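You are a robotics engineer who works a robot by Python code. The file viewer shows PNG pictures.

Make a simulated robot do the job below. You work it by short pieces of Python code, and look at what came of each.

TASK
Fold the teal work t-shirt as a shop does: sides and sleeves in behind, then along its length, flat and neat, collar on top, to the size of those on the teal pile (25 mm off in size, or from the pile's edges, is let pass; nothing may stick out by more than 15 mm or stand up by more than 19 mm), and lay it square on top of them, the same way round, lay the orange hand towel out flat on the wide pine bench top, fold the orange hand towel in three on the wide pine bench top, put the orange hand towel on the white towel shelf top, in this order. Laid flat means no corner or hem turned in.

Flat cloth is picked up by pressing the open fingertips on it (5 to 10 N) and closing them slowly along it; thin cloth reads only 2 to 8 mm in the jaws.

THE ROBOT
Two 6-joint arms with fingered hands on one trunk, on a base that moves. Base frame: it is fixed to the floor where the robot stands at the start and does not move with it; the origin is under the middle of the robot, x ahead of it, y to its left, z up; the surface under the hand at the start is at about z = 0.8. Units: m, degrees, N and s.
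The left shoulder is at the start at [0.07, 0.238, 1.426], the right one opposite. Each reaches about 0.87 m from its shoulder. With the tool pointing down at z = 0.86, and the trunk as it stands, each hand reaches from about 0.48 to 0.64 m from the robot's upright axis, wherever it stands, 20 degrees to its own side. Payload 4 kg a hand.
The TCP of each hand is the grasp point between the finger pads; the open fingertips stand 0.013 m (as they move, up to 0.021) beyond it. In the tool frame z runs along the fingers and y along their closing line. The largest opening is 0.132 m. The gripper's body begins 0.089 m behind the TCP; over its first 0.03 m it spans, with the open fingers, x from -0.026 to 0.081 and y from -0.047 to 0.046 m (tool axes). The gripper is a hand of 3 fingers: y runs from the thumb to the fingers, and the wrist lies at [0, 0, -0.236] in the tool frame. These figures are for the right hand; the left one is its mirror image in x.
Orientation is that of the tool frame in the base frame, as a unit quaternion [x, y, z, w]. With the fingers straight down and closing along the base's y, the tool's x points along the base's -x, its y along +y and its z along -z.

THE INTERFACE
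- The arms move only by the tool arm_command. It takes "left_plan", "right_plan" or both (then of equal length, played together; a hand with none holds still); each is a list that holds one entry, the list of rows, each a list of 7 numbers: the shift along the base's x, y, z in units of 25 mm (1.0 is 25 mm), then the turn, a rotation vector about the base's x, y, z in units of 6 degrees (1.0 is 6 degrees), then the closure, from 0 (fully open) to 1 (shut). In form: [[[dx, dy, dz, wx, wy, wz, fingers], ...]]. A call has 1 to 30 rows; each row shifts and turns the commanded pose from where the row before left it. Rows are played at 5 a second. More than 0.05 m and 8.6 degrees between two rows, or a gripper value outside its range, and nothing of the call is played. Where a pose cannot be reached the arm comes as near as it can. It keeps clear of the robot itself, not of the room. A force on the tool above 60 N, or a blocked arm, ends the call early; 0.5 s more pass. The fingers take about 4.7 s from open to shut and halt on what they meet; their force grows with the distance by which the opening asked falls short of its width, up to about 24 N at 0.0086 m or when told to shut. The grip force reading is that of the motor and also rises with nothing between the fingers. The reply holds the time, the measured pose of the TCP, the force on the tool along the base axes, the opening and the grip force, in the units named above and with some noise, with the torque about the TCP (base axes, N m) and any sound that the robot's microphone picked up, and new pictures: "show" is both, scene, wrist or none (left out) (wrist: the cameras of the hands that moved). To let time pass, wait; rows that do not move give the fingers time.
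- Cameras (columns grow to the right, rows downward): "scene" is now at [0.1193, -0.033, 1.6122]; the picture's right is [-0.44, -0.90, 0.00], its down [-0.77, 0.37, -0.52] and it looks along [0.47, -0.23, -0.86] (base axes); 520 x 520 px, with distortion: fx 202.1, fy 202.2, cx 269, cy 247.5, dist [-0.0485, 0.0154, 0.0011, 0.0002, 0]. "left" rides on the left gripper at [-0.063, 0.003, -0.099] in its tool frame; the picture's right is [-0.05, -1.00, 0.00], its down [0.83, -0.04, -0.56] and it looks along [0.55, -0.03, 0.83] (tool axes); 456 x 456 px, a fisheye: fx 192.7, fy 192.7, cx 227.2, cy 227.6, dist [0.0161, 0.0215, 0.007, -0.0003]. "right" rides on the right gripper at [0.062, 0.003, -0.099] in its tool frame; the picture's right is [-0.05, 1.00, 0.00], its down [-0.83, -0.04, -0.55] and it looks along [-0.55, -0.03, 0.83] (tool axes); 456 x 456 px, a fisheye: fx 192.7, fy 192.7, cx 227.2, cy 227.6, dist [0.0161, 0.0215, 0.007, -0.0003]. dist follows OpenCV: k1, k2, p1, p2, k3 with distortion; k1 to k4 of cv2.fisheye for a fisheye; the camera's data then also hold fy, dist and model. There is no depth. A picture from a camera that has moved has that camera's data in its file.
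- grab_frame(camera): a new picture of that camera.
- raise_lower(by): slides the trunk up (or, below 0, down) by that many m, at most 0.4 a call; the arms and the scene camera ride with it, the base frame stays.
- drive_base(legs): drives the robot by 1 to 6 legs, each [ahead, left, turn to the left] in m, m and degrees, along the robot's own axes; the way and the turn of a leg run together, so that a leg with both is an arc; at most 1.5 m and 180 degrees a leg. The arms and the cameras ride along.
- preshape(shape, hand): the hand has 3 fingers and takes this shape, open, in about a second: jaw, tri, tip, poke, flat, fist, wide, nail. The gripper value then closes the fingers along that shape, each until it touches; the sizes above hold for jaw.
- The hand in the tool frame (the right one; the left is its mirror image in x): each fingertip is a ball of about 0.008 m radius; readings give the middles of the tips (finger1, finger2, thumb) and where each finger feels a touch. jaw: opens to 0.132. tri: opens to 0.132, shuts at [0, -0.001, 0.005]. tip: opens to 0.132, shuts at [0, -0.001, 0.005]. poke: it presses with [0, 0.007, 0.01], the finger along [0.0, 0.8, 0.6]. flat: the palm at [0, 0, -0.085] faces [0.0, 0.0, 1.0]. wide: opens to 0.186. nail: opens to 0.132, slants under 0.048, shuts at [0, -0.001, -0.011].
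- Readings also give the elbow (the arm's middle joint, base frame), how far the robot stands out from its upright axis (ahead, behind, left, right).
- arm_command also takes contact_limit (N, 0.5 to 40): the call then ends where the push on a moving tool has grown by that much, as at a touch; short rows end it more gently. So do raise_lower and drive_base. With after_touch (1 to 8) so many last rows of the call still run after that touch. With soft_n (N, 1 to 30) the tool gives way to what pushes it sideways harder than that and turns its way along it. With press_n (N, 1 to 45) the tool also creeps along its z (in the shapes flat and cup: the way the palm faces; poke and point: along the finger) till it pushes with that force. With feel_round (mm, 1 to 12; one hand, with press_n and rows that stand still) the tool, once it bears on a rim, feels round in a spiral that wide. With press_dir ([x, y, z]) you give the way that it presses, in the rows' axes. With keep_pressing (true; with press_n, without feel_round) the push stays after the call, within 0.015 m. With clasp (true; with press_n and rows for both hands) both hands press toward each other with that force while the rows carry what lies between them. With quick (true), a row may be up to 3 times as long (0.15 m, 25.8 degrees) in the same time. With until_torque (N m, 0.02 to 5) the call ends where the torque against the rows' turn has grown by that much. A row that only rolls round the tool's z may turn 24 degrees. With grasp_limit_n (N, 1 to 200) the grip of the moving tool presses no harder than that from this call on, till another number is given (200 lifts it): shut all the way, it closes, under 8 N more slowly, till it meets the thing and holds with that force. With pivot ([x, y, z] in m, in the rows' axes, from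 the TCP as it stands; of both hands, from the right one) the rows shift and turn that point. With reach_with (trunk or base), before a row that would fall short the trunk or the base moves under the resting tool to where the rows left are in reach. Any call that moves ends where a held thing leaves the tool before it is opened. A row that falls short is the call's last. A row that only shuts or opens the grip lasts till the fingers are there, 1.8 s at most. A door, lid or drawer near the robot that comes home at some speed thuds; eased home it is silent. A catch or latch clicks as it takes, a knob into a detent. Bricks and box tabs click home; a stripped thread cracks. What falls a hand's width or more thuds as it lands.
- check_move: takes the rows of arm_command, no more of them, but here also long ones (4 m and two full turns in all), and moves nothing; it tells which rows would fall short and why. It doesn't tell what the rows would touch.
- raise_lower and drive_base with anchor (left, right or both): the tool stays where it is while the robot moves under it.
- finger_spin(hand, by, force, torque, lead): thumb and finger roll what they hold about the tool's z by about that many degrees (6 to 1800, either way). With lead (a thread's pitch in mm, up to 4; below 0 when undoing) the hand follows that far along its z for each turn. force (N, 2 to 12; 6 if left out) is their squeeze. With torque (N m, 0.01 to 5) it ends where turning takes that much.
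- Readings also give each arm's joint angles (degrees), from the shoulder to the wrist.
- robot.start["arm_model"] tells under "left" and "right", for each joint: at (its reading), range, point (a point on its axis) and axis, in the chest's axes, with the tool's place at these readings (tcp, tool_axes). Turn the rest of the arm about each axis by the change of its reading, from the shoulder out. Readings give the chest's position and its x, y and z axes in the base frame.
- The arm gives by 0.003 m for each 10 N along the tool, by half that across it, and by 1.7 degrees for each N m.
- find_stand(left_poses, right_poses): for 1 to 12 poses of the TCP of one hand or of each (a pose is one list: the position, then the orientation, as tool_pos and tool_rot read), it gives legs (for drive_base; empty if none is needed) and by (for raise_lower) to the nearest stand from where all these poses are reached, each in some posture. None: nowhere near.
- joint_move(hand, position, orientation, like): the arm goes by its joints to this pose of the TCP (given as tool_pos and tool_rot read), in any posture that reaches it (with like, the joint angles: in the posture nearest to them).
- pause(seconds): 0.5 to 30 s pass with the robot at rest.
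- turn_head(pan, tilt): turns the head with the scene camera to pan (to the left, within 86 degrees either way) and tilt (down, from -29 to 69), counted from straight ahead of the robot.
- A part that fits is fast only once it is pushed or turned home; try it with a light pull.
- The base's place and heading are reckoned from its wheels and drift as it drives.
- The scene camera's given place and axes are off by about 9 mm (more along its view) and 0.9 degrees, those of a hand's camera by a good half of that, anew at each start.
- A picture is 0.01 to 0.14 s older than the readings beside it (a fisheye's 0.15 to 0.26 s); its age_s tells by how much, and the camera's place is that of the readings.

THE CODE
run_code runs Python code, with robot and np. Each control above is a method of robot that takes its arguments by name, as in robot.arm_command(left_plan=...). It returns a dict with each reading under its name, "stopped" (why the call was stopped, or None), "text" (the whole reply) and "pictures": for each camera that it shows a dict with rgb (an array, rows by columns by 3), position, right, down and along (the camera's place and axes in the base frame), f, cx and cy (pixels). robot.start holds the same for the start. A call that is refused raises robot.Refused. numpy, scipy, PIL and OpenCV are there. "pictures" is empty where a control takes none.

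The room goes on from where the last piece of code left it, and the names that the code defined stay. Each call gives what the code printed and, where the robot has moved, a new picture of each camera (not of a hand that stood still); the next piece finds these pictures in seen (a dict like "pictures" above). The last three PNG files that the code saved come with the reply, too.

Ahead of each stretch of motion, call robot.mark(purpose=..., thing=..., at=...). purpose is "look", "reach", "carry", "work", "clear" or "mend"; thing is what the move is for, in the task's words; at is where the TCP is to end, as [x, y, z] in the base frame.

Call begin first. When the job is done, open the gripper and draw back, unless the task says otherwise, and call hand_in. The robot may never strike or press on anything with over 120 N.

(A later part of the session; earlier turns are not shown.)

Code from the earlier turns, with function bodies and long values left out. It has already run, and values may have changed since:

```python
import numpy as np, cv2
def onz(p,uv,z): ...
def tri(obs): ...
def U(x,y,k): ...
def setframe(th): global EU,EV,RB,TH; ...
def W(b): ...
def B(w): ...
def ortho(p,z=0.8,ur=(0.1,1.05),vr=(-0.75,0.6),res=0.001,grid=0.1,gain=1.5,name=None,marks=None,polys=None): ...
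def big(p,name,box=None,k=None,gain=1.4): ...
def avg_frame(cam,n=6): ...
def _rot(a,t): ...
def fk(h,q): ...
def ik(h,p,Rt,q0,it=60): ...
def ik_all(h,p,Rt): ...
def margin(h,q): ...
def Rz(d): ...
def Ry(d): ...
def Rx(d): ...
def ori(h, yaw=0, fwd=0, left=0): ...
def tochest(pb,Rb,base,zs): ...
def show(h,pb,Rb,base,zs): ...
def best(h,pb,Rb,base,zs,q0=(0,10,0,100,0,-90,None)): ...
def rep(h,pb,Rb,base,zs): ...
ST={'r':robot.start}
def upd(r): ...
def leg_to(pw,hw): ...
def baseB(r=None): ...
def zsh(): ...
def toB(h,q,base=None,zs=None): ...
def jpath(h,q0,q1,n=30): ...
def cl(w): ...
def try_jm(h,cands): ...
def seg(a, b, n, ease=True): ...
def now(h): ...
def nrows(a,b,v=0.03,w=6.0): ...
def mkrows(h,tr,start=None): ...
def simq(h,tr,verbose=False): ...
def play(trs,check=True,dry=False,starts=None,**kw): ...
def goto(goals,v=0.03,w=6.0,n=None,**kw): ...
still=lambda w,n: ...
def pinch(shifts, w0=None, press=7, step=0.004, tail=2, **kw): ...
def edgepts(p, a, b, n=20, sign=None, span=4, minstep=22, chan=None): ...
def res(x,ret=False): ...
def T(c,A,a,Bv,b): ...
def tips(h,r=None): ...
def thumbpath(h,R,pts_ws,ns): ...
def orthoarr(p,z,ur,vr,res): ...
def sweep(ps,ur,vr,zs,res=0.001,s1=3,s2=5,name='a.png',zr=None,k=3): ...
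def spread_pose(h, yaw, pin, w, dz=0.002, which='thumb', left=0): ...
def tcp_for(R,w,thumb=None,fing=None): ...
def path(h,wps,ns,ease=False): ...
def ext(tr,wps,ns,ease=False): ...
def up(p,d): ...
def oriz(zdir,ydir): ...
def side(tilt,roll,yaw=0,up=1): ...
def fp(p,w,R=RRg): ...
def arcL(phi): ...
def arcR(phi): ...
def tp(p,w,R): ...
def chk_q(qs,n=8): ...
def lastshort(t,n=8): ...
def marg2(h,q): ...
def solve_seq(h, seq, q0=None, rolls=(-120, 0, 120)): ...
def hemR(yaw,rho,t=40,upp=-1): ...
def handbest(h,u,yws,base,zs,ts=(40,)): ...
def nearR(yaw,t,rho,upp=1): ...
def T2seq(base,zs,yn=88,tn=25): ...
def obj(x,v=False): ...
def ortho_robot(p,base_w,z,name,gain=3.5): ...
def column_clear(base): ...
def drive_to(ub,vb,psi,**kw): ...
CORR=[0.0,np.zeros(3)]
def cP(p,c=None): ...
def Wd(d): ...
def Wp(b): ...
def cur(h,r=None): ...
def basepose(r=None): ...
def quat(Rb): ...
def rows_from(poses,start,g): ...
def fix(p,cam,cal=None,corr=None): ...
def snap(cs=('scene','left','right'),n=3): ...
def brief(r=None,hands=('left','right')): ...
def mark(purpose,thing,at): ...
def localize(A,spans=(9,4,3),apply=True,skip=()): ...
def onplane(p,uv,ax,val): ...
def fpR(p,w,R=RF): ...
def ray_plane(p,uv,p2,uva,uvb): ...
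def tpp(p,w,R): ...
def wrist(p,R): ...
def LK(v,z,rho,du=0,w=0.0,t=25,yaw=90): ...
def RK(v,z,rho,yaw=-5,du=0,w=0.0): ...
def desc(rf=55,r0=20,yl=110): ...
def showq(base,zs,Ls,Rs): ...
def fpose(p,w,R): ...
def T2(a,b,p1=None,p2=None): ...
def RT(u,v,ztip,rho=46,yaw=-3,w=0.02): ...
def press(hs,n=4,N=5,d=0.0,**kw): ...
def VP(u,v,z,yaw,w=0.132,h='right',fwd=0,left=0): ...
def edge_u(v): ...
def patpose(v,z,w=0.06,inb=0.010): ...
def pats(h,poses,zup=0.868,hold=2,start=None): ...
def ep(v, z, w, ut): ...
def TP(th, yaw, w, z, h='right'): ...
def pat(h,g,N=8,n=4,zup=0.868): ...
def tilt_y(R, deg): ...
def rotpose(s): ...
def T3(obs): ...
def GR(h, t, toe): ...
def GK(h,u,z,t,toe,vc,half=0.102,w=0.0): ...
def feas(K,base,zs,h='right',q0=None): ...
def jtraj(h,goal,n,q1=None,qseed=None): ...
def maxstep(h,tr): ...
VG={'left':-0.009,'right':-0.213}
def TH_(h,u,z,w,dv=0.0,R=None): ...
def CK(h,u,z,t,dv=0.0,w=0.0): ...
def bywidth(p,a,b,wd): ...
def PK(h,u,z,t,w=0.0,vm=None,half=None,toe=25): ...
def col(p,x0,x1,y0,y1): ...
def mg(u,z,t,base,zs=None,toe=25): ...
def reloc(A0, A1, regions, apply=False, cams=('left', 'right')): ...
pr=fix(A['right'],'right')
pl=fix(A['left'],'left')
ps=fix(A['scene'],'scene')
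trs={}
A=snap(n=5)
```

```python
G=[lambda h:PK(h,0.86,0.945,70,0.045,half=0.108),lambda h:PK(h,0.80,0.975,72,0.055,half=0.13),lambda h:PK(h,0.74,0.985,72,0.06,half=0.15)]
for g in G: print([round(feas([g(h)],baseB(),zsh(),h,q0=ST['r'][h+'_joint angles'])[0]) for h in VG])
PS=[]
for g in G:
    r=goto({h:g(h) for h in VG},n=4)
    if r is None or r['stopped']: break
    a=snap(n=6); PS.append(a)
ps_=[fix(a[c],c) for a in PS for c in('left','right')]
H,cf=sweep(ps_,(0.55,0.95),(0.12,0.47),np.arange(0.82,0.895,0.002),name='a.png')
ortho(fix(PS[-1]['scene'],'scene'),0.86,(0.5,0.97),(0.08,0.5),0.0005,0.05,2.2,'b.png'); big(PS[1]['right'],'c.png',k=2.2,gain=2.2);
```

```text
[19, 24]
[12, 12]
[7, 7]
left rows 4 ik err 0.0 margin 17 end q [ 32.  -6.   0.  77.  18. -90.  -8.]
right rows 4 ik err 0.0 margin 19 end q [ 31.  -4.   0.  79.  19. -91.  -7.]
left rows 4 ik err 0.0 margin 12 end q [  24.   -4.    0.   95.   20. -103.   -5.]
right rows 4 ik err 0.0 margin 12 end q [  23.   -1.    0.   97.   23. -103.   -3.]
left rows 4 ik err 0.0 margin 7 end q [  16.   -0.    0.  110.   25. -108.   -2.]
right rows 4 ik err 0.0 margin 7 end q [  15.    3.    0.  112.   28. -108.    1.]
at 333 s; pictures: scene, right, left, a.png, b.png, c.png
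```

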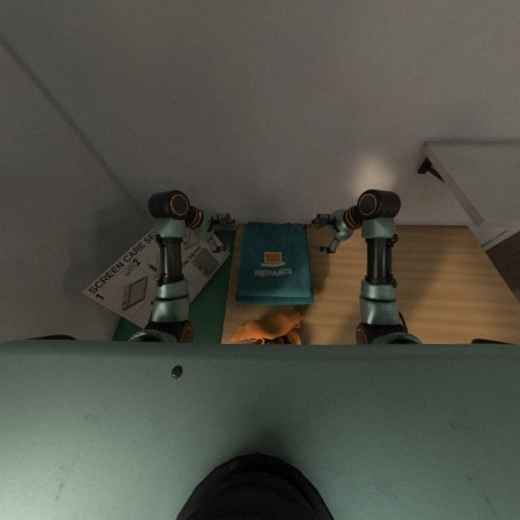

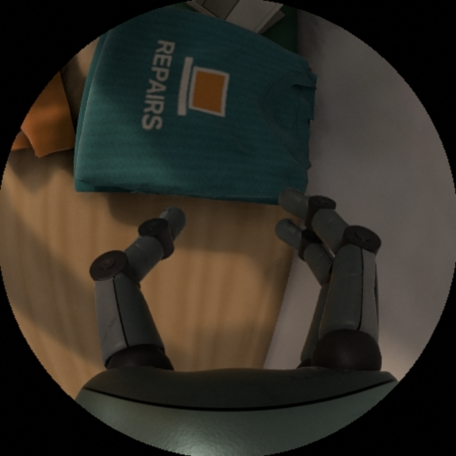

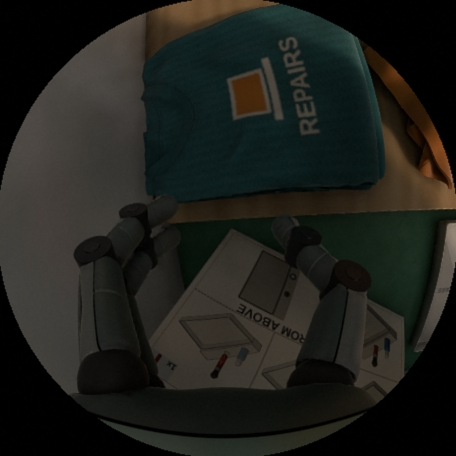

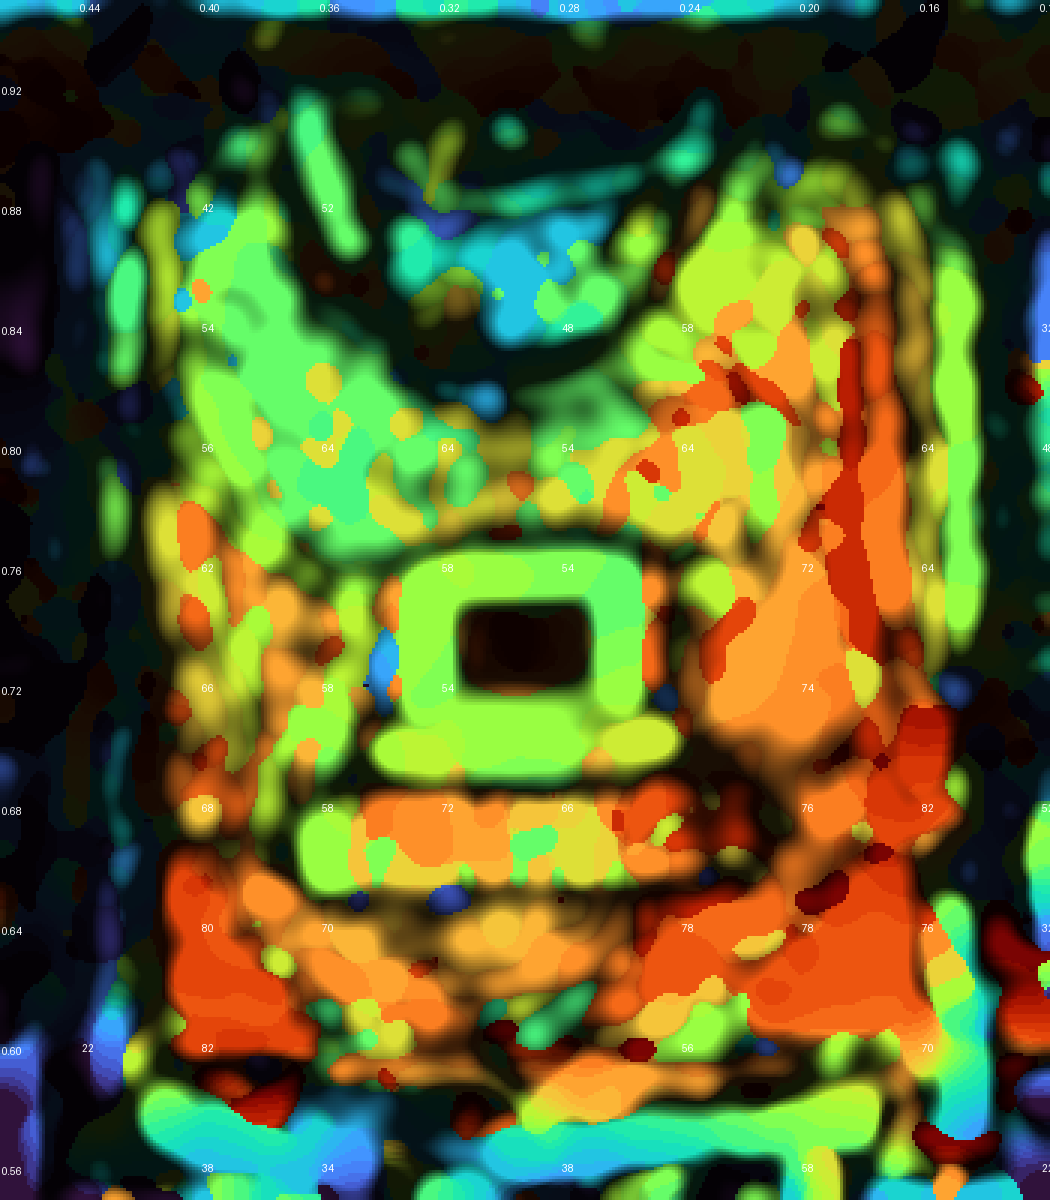

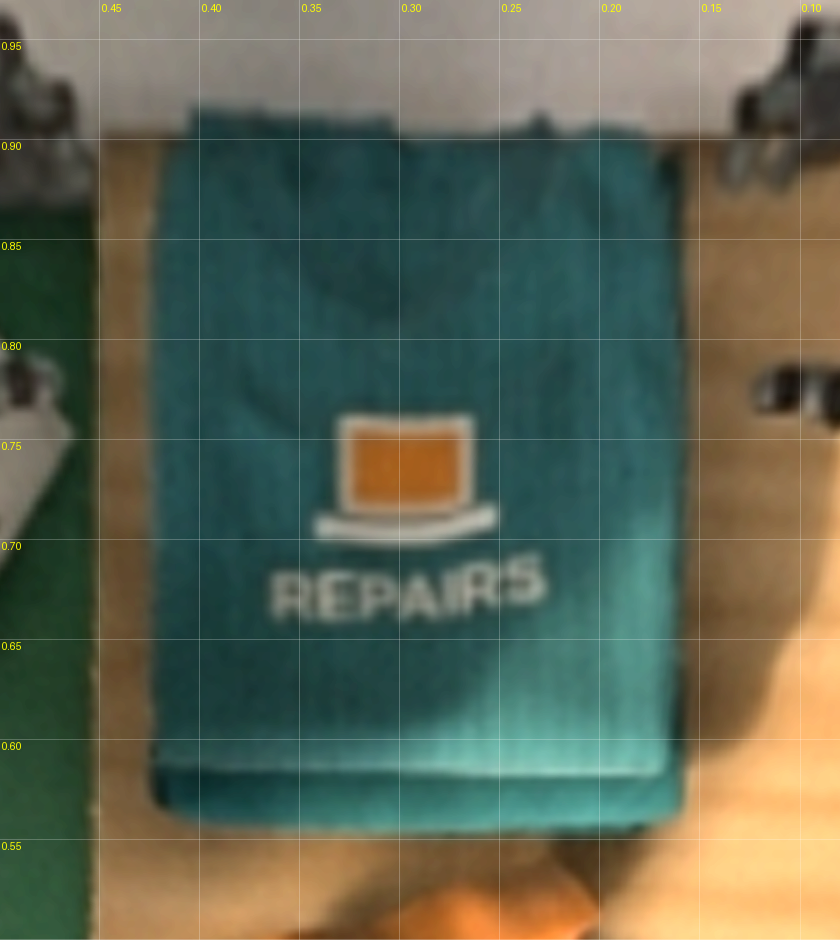

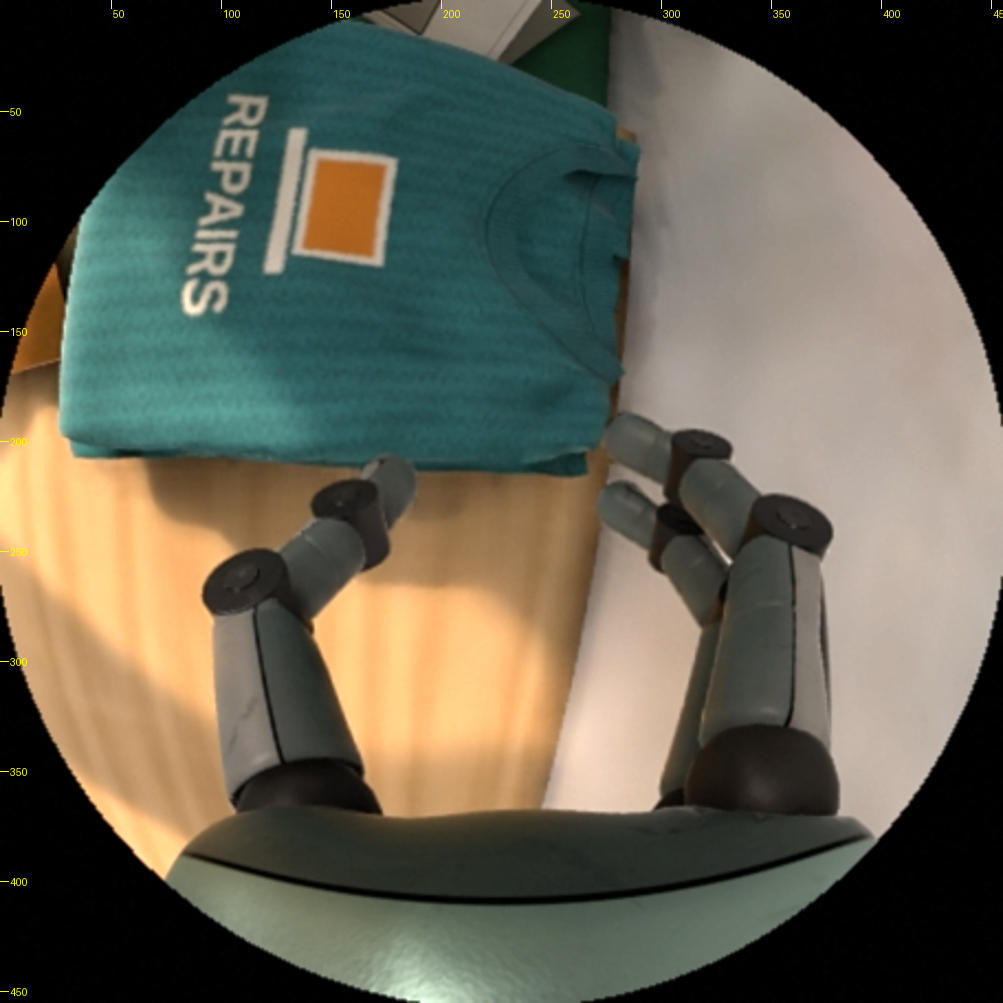

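```python
for c,n in (('left','a.png'),('right','b.png')):
    H,cf=sweep([fix(a[c],c) for a in PS],(0.55,0.95),(0.12,0.47),np.arange(0.82,0.895,0.002),name=n,s1=4,s2=6)
big(PS[2]['left'],'c.png',box=(130,0,400,230),k=4,gain=3.2);
```

```text
at 333 s; pictures: a.png, b.png, c.png
```

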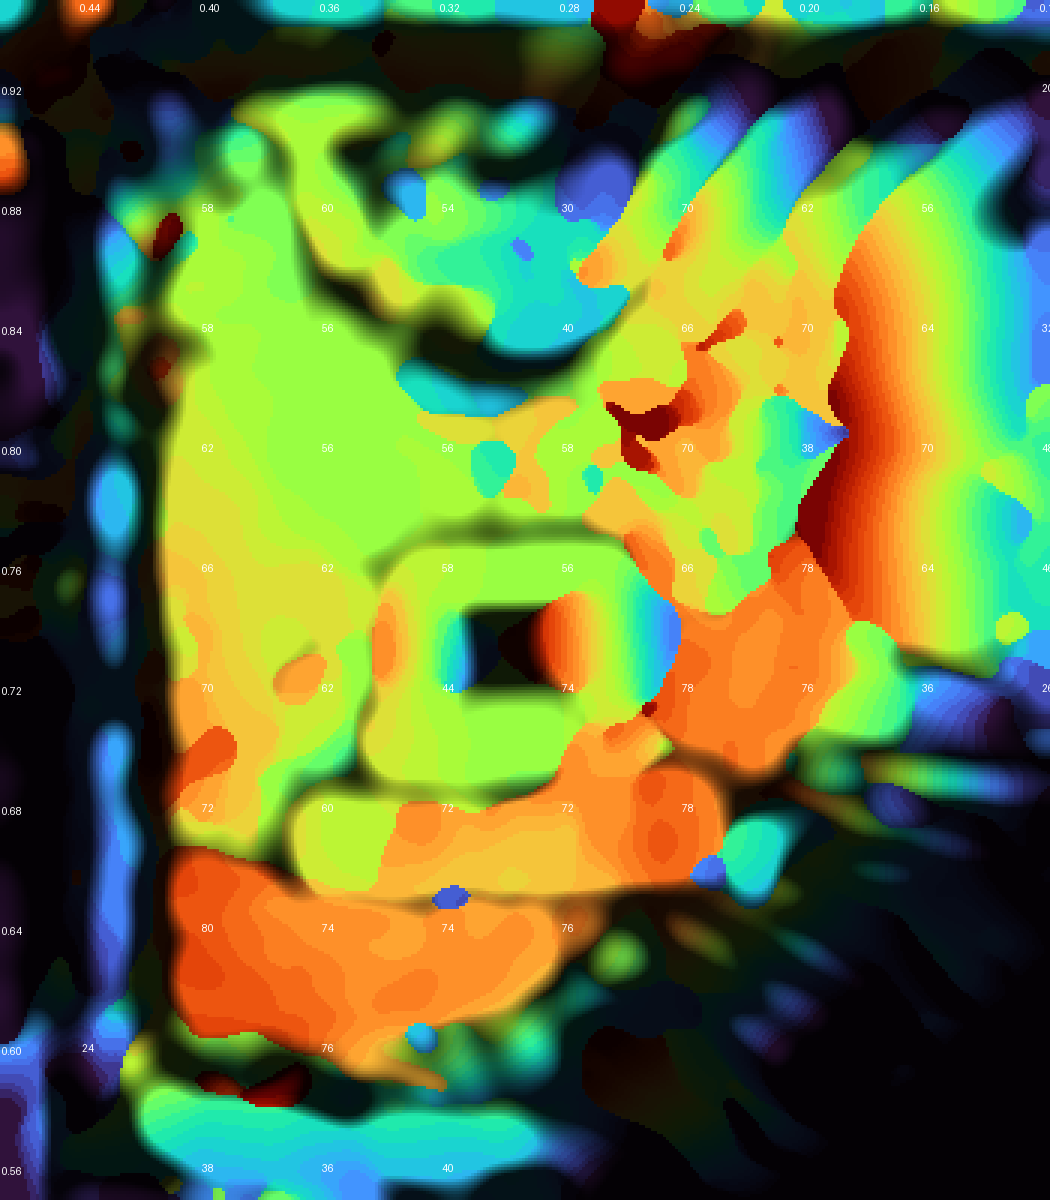

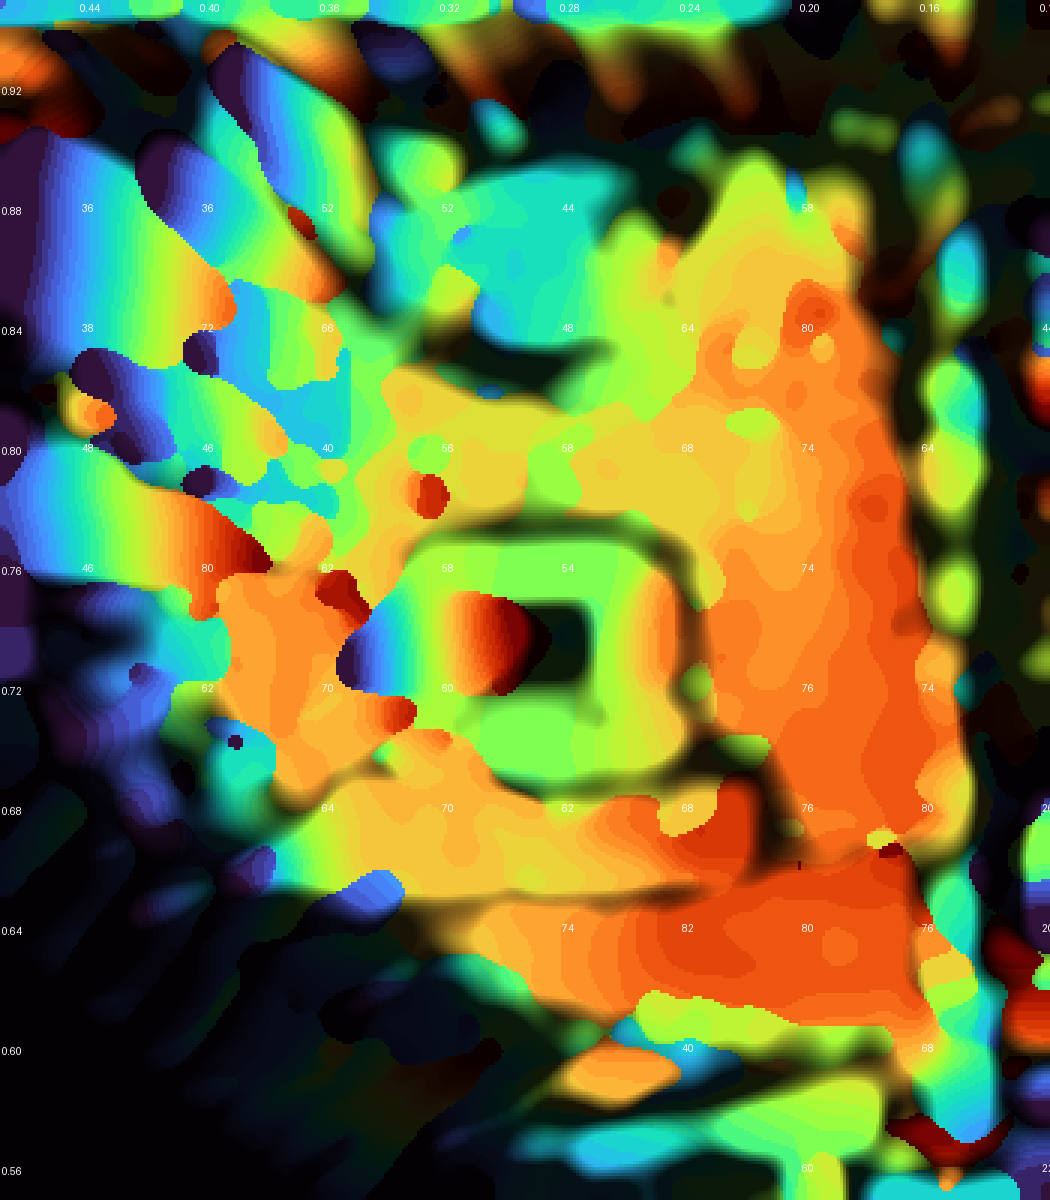

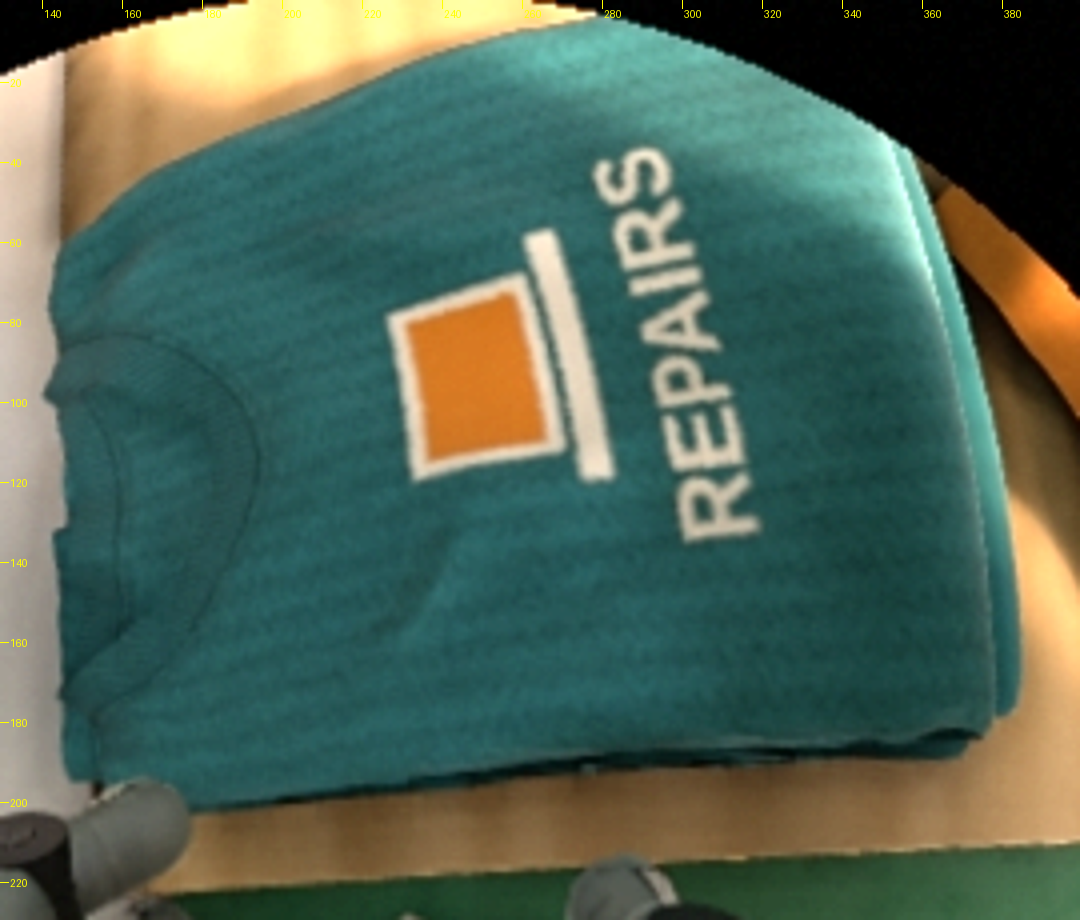

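```python
from scipy.optimize import brentq
def tipsof(h,p,R,w):
    s=1 if h=='right' else -1
    return np.array([[0.012*s,w/2+0.008,0.0055],[-0.012*s,w/2+0.008,0.0055],[0,-(w/2+0.0088),0.0042]])@R.T+p
def levelR(h,toe,w):
    def f(t):
        T_=tipsof(h,np.zeros(3),GR(h,t,toe),w); return min(T_[0,2],T_[1,2])-T_[2,2]
    return GR(h,brentq(f,60,110),toe)
def SP(h,u,v,ztip,toe=20,w=0.045):
    R=levelR(h,toe,w); T_=tipsof(h,np.zeros(3),R,w); o=T_[np.argmin(T_[:2,2])]; mid=(o+T_[2])/2
    # turn about z so that thumb and outer finger line up along u
    a=np.degrees(np.arctan2((o-T_[2])[1],(o-T_[2])[0])); R=Rz(-a)@R; mid=Rz(-a)@mid
    return (np.array([u,v,ztip])-mid,R,w)
VS={'left':0.409,'right':0.178}
for zs in (1.40,1.44):
  for toe in (18,24):
    print(zs,toe,[[round(feas([SP(h,u,VS[h],z,toe)],baseB(),zs,h,q0=[20,0,0,80,20,-90,0])[0]) for h in VG for z in (0.865,0.90)] for u in (0.632,0.70,0.79,0.82)])
g=SP('right',0.632,0.178,0.865); print(tipsof('right',*g),wrist(*g[:2]))
```

```text
1.4 18 [[-12, -16, -4, -8], [-4, -7, 2, 0], [12, 10, 17, 16], [19, 17, 24, 22]]
1.4 24 [[1, -2, 9, 7], [6, 4, 13, 12], [20, 18, 25, 22], [26, 24, 31, 26]]
1.44 18 [[-7, -11, -1, -4], [-1, -4, 5, 3], [16, 13, 20, 18], [18, 20, 22, 24]]
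1.44 24 [[4, 2, 11, 9], [8, 6, 14, 13], [23, 20, 27, 25], [15, 27, 20, 31]]
[[0.6589 0.2003 0.8725]
 [0.6635 0.178  0.865 ]
 [0.6005 0.178  0.865 ]] [0.6263 0.1058 1.0948]
at 333 s; pictures: none, as the robot has not moved
```

```python
mark('work','teal work t-shirt',[0.79,0.19,0.87])
r=upd(robot.raise_lower(by=0.107,anchor='both')); print(r['stopped'],zsh())
def pat2(goals,N=8,n=4,lift=0.034,first=False):
    trs={}; hv={h:up(g,lift) for h,g in goals.items()}
    mids={h:(up(now(h),max(0,hv[h][0][2]-0.006-now(h)[0][2])) ) for h in goals}
    nn=max(2,max(nrows(mids[h],hv[h],0.035,7.5) for h in goals))
    for h,g in goals.items():
        tr=[] if first else seg(now(h),mids[h],2,False)
        tr+=seg(mids[h] if not first else now(h),hv[h],nn,False)+seg(hv[h],up(g,0.008),2,False)+[g]; trs[h]=tr
        qs,e,mm=simq(h,tr)
        if e>0.002: print('ik',h,e,mm); return None
    r=play(trs,check=False)
    if r['stopped']: print(r['stopped']); return None
    r=press(list(goals),n,N,0.002,press_dir=[0,0,-1])
    print([(h,np.round(tips(h)[:,2].min(),4),np.round(B(r[h+'_ft_force']),1).tolist()) for h in goals],r['stopped']); return r
for i,u in enumerate((0.634,0.665)):
    if not pat2({h:SP(h,u,VS[h],0.869,26) for h in VG},first=(i==0)): break
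A=snap(); big(A['left'],'b.png',k=2.2,gain=2.8); big(A['right'],'c.png',k=2.2,gain=2.2); ortho(fix(A['scene'],'scene'),0.86,(0.5,0.97),(0.08,0.5),0.0005,0.05,2.2,'a.png');
```

```text
None 1.4373
[('left', np.float64(0.8578), [0.5, 0.7, 3.2]), ('right', np.float64(0.857), [1.3, -1.8, 4.5])] None
[('left', np.float64(0.858), [0.7, 0.9, 3.6]), ('right', np.float64(0.8566), [-0.4, -1.9, 7.4])] None
at 342 s; pictures: scene, right, left, b.png, c.png, a.png
```

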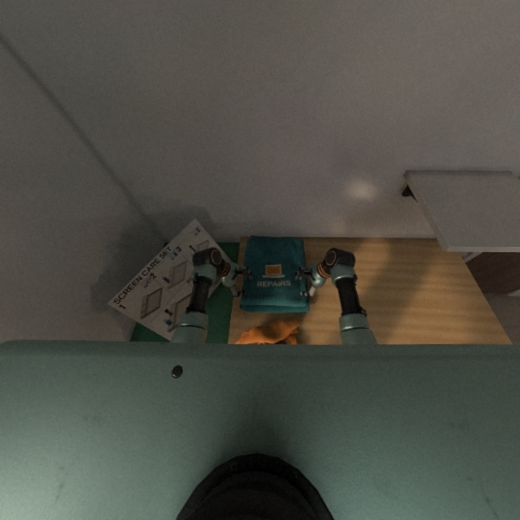

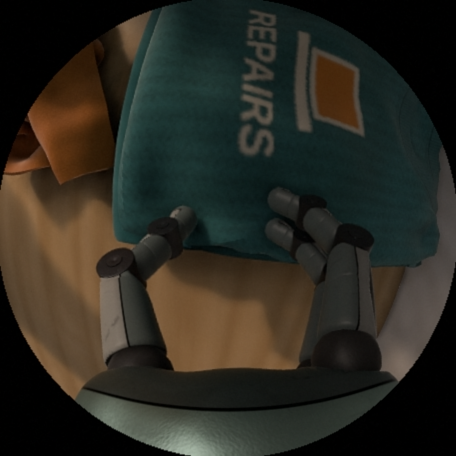

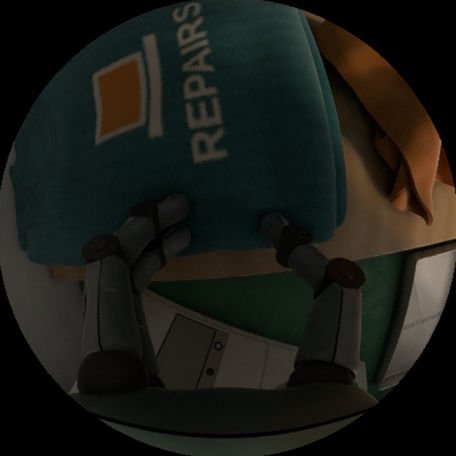

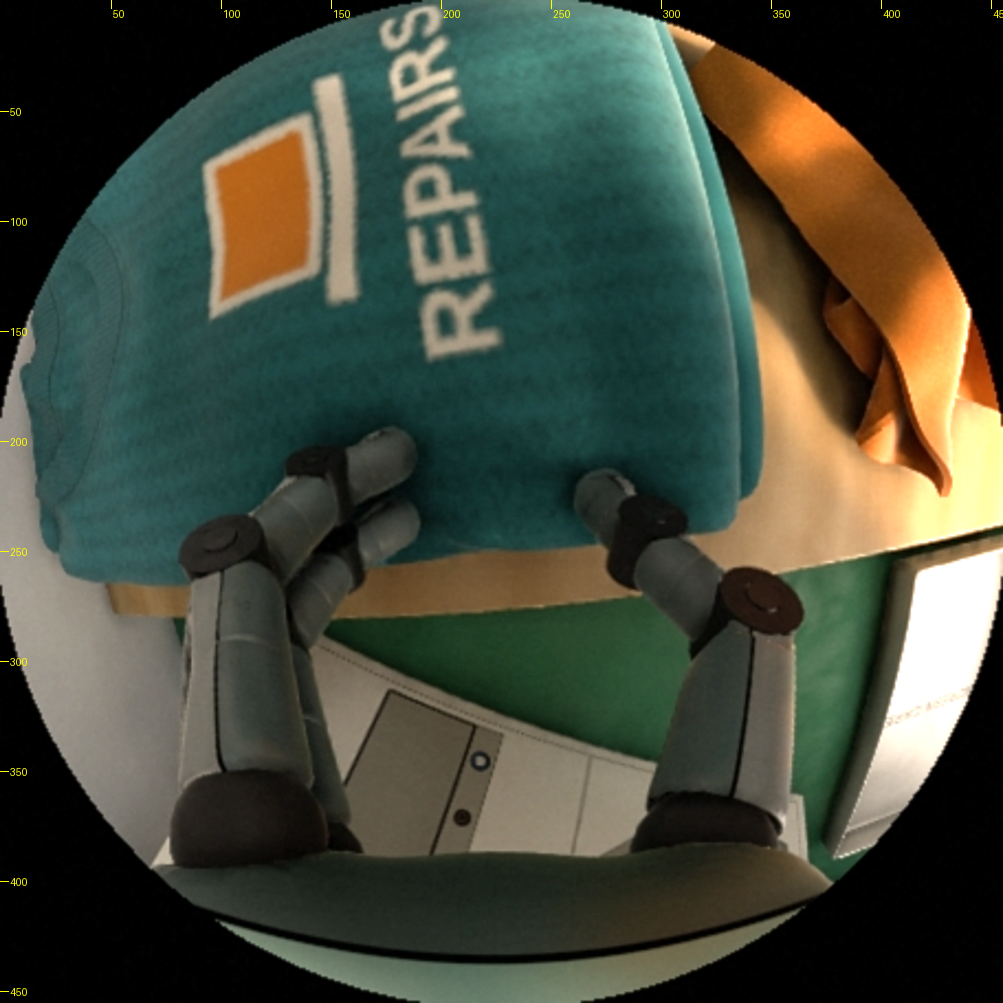

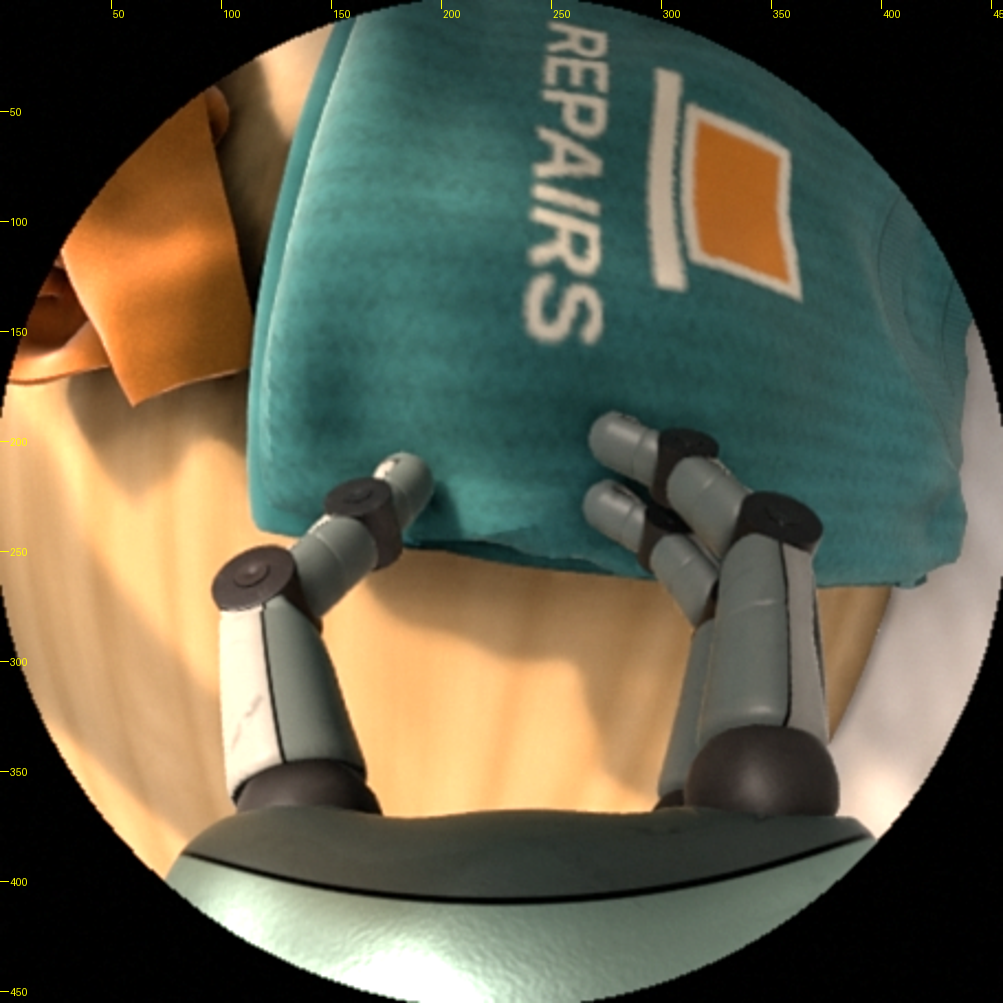

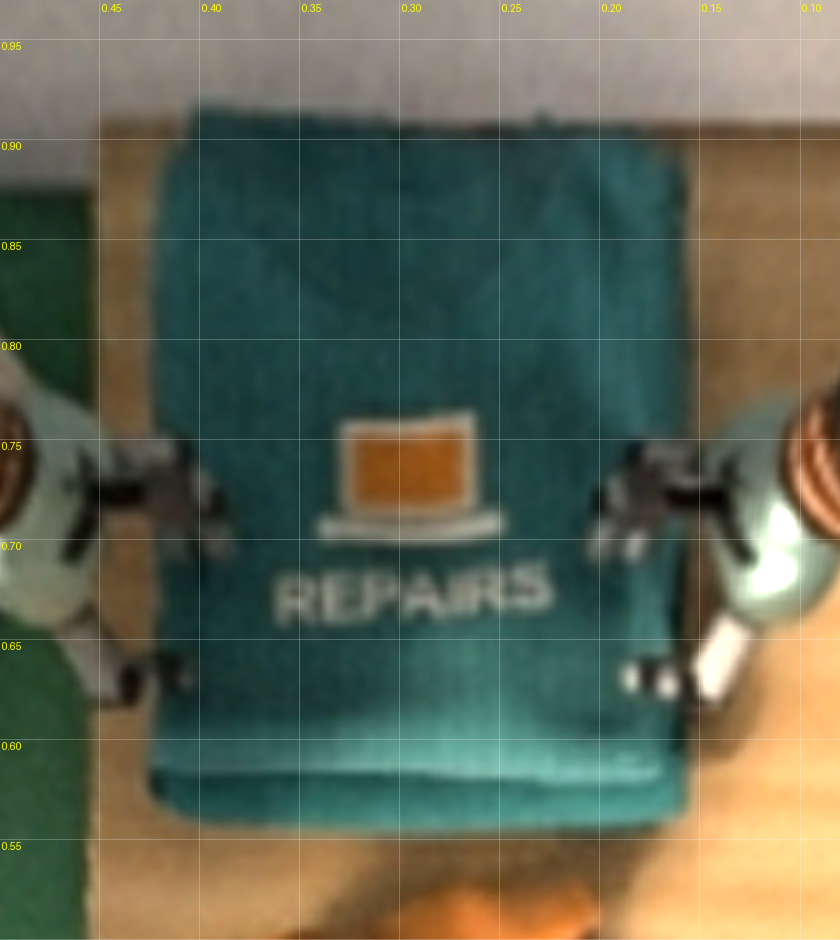

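```python
VS={'left':0.410,'right':0.176}
for u in (0.757,0.79):
    if not pat2({h:SP(h,u,VS[h],0.866,26) for h in VG}): break
g=SP('right',0.842,0.184,0.866,26); print(tipsof('right',*g),(g[0]+g[1]@np.array([0.02,0.0225+0.046,-0.04]))[0],(g[0]+g[1]@np.array([-0.02,0.0225+0.046,-0.04]))[0],wrist(*g[:2]))
A=snap(); big(A['left'],'b.png',k=2.2,gain=2.8); big(A['right'],'c.png',k=2.2,gain=2.2);
```

```text
[('left', np.float64(0.8568), [-0.2, 1.0, 6.8]), ('right', np.float64(0.8566), [0.1, -0.8, 7.0])] None
[('left', np.float64(0.8559), [-0.1, 1.3, 8.0]), ('right', np.float64(0.8566), [-0.1, -1.7, 7.4])] None
[[0.8689 0.2055 0.8756]
 [0.8735 0.184  0.866 ]
 [0.8105 0.184  0.866 ]] 0.9037414263112474 0.9113643834028549 [0.8363 0.0901 1.0878]
at 349 s; pictures: scene, right, left, b.png, c.png
```

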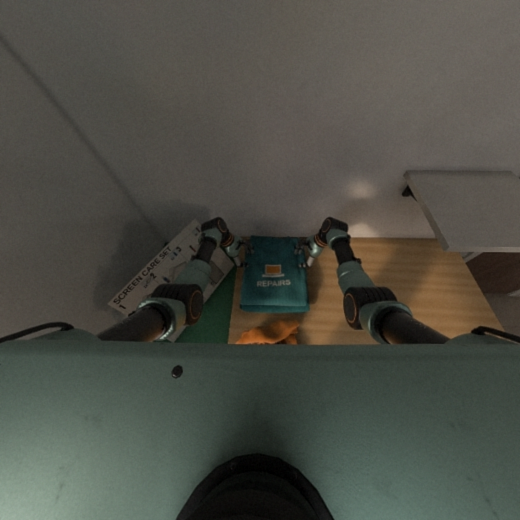

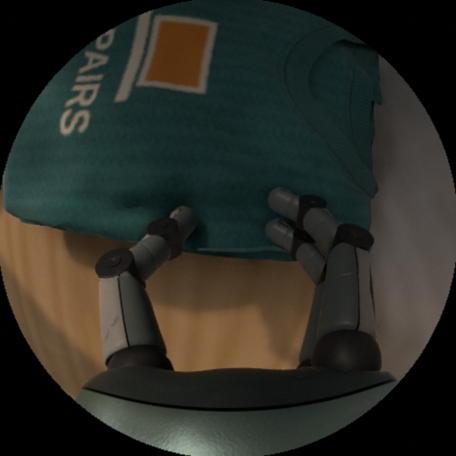

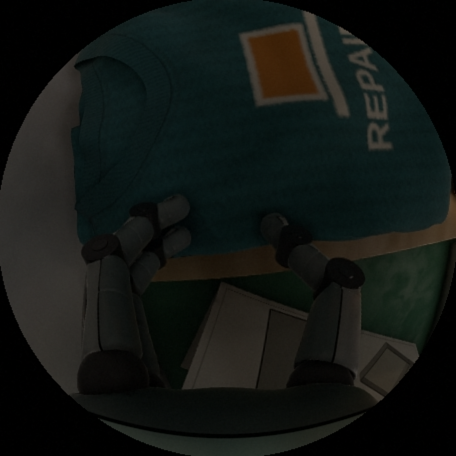

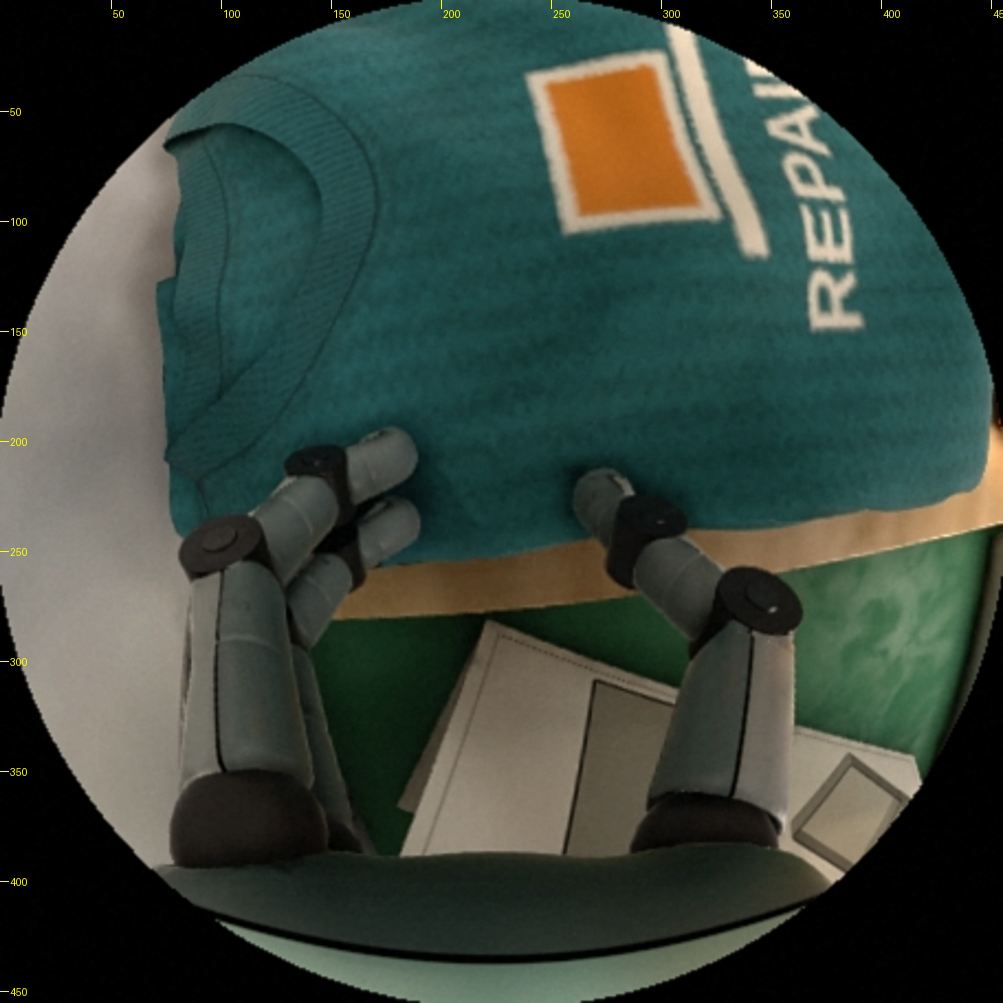

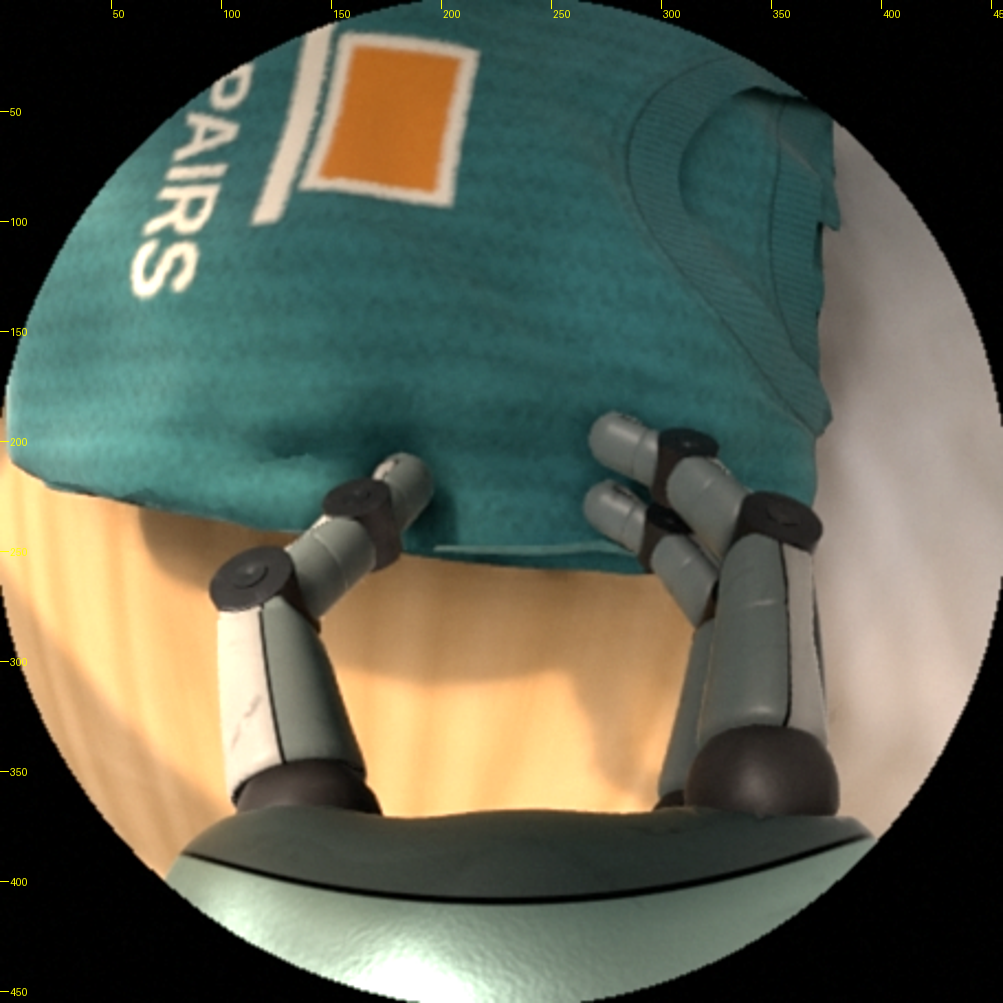

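```python
g1={'left':SP('left',0.842,0.402,0.866,26),'right':SP('right',0.842,0.184,0.866,26)}
g2={'left':SP('left',0.63,0.357,0.868,40),'right':SP('right',0.63,0.228,0.868,40)}
for g in (g1,g2): print([round(feas([g[h]],baseB(),zsh(),h,q0=ST['r'][h+'_joint angles'])[0]) for h in VG],[round(feas([up(g[h],0.034)],baseB(),zsh(),h,q0=ST['r'][h+'_joint angles'])[0]) for h in VG],np.round(wrist(*g['left'][:2]),3))
print(tipsof('left',*g2['left']))
if pat2(g1): pat2(g2,lift=0.038)
```

```text
[-19, -14] [15, 20] [0.836 0.496 1.088]
[7, 14] [4, 13] [0.624 0.498 1.063]
[[0.6569 0.3382 0.8822]
 [0.6615 0.357  0.868 ]
 [0.5985 0.357  0.868 ]]
ik left 0.00911061936197572 1.5951489778718244
at 349 s; pictures: none, as the robot has not moved
```

```python
g1={'left':SP('left',0.821,0.403,0.866,26,0.07),'right':SP('right',0.821,0.183,0.866,26,0.07)}
print([round(feas([up(g1[h],-0.01)],baseB(),zsh(),h,q0=ST['r'][h+'_joint angles'])[0]) for h in VG])
if pat2(g1): pat2(g2,lift=0.038)
A=snap(); big(A['left'],'b.png',k=2.2,gain=2.8); big(A['right'],'c.png',k=2.2,gain=2.2);
```

```text
[3, 12]
[('left', np.float64(0.855), [0.8, 0.7, 6.2]), ('right', np.float64(0.8554), [-0.7, -1.8, 8.1])] None
[('left', np.float64(0.8569), [0.5, 1.6, 6.0]), ('right', np.float64(0.857), [-0.3, -1.4, 8.0])] None
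at 357 s; pictures: scene, right, left, b.png, c.png
```

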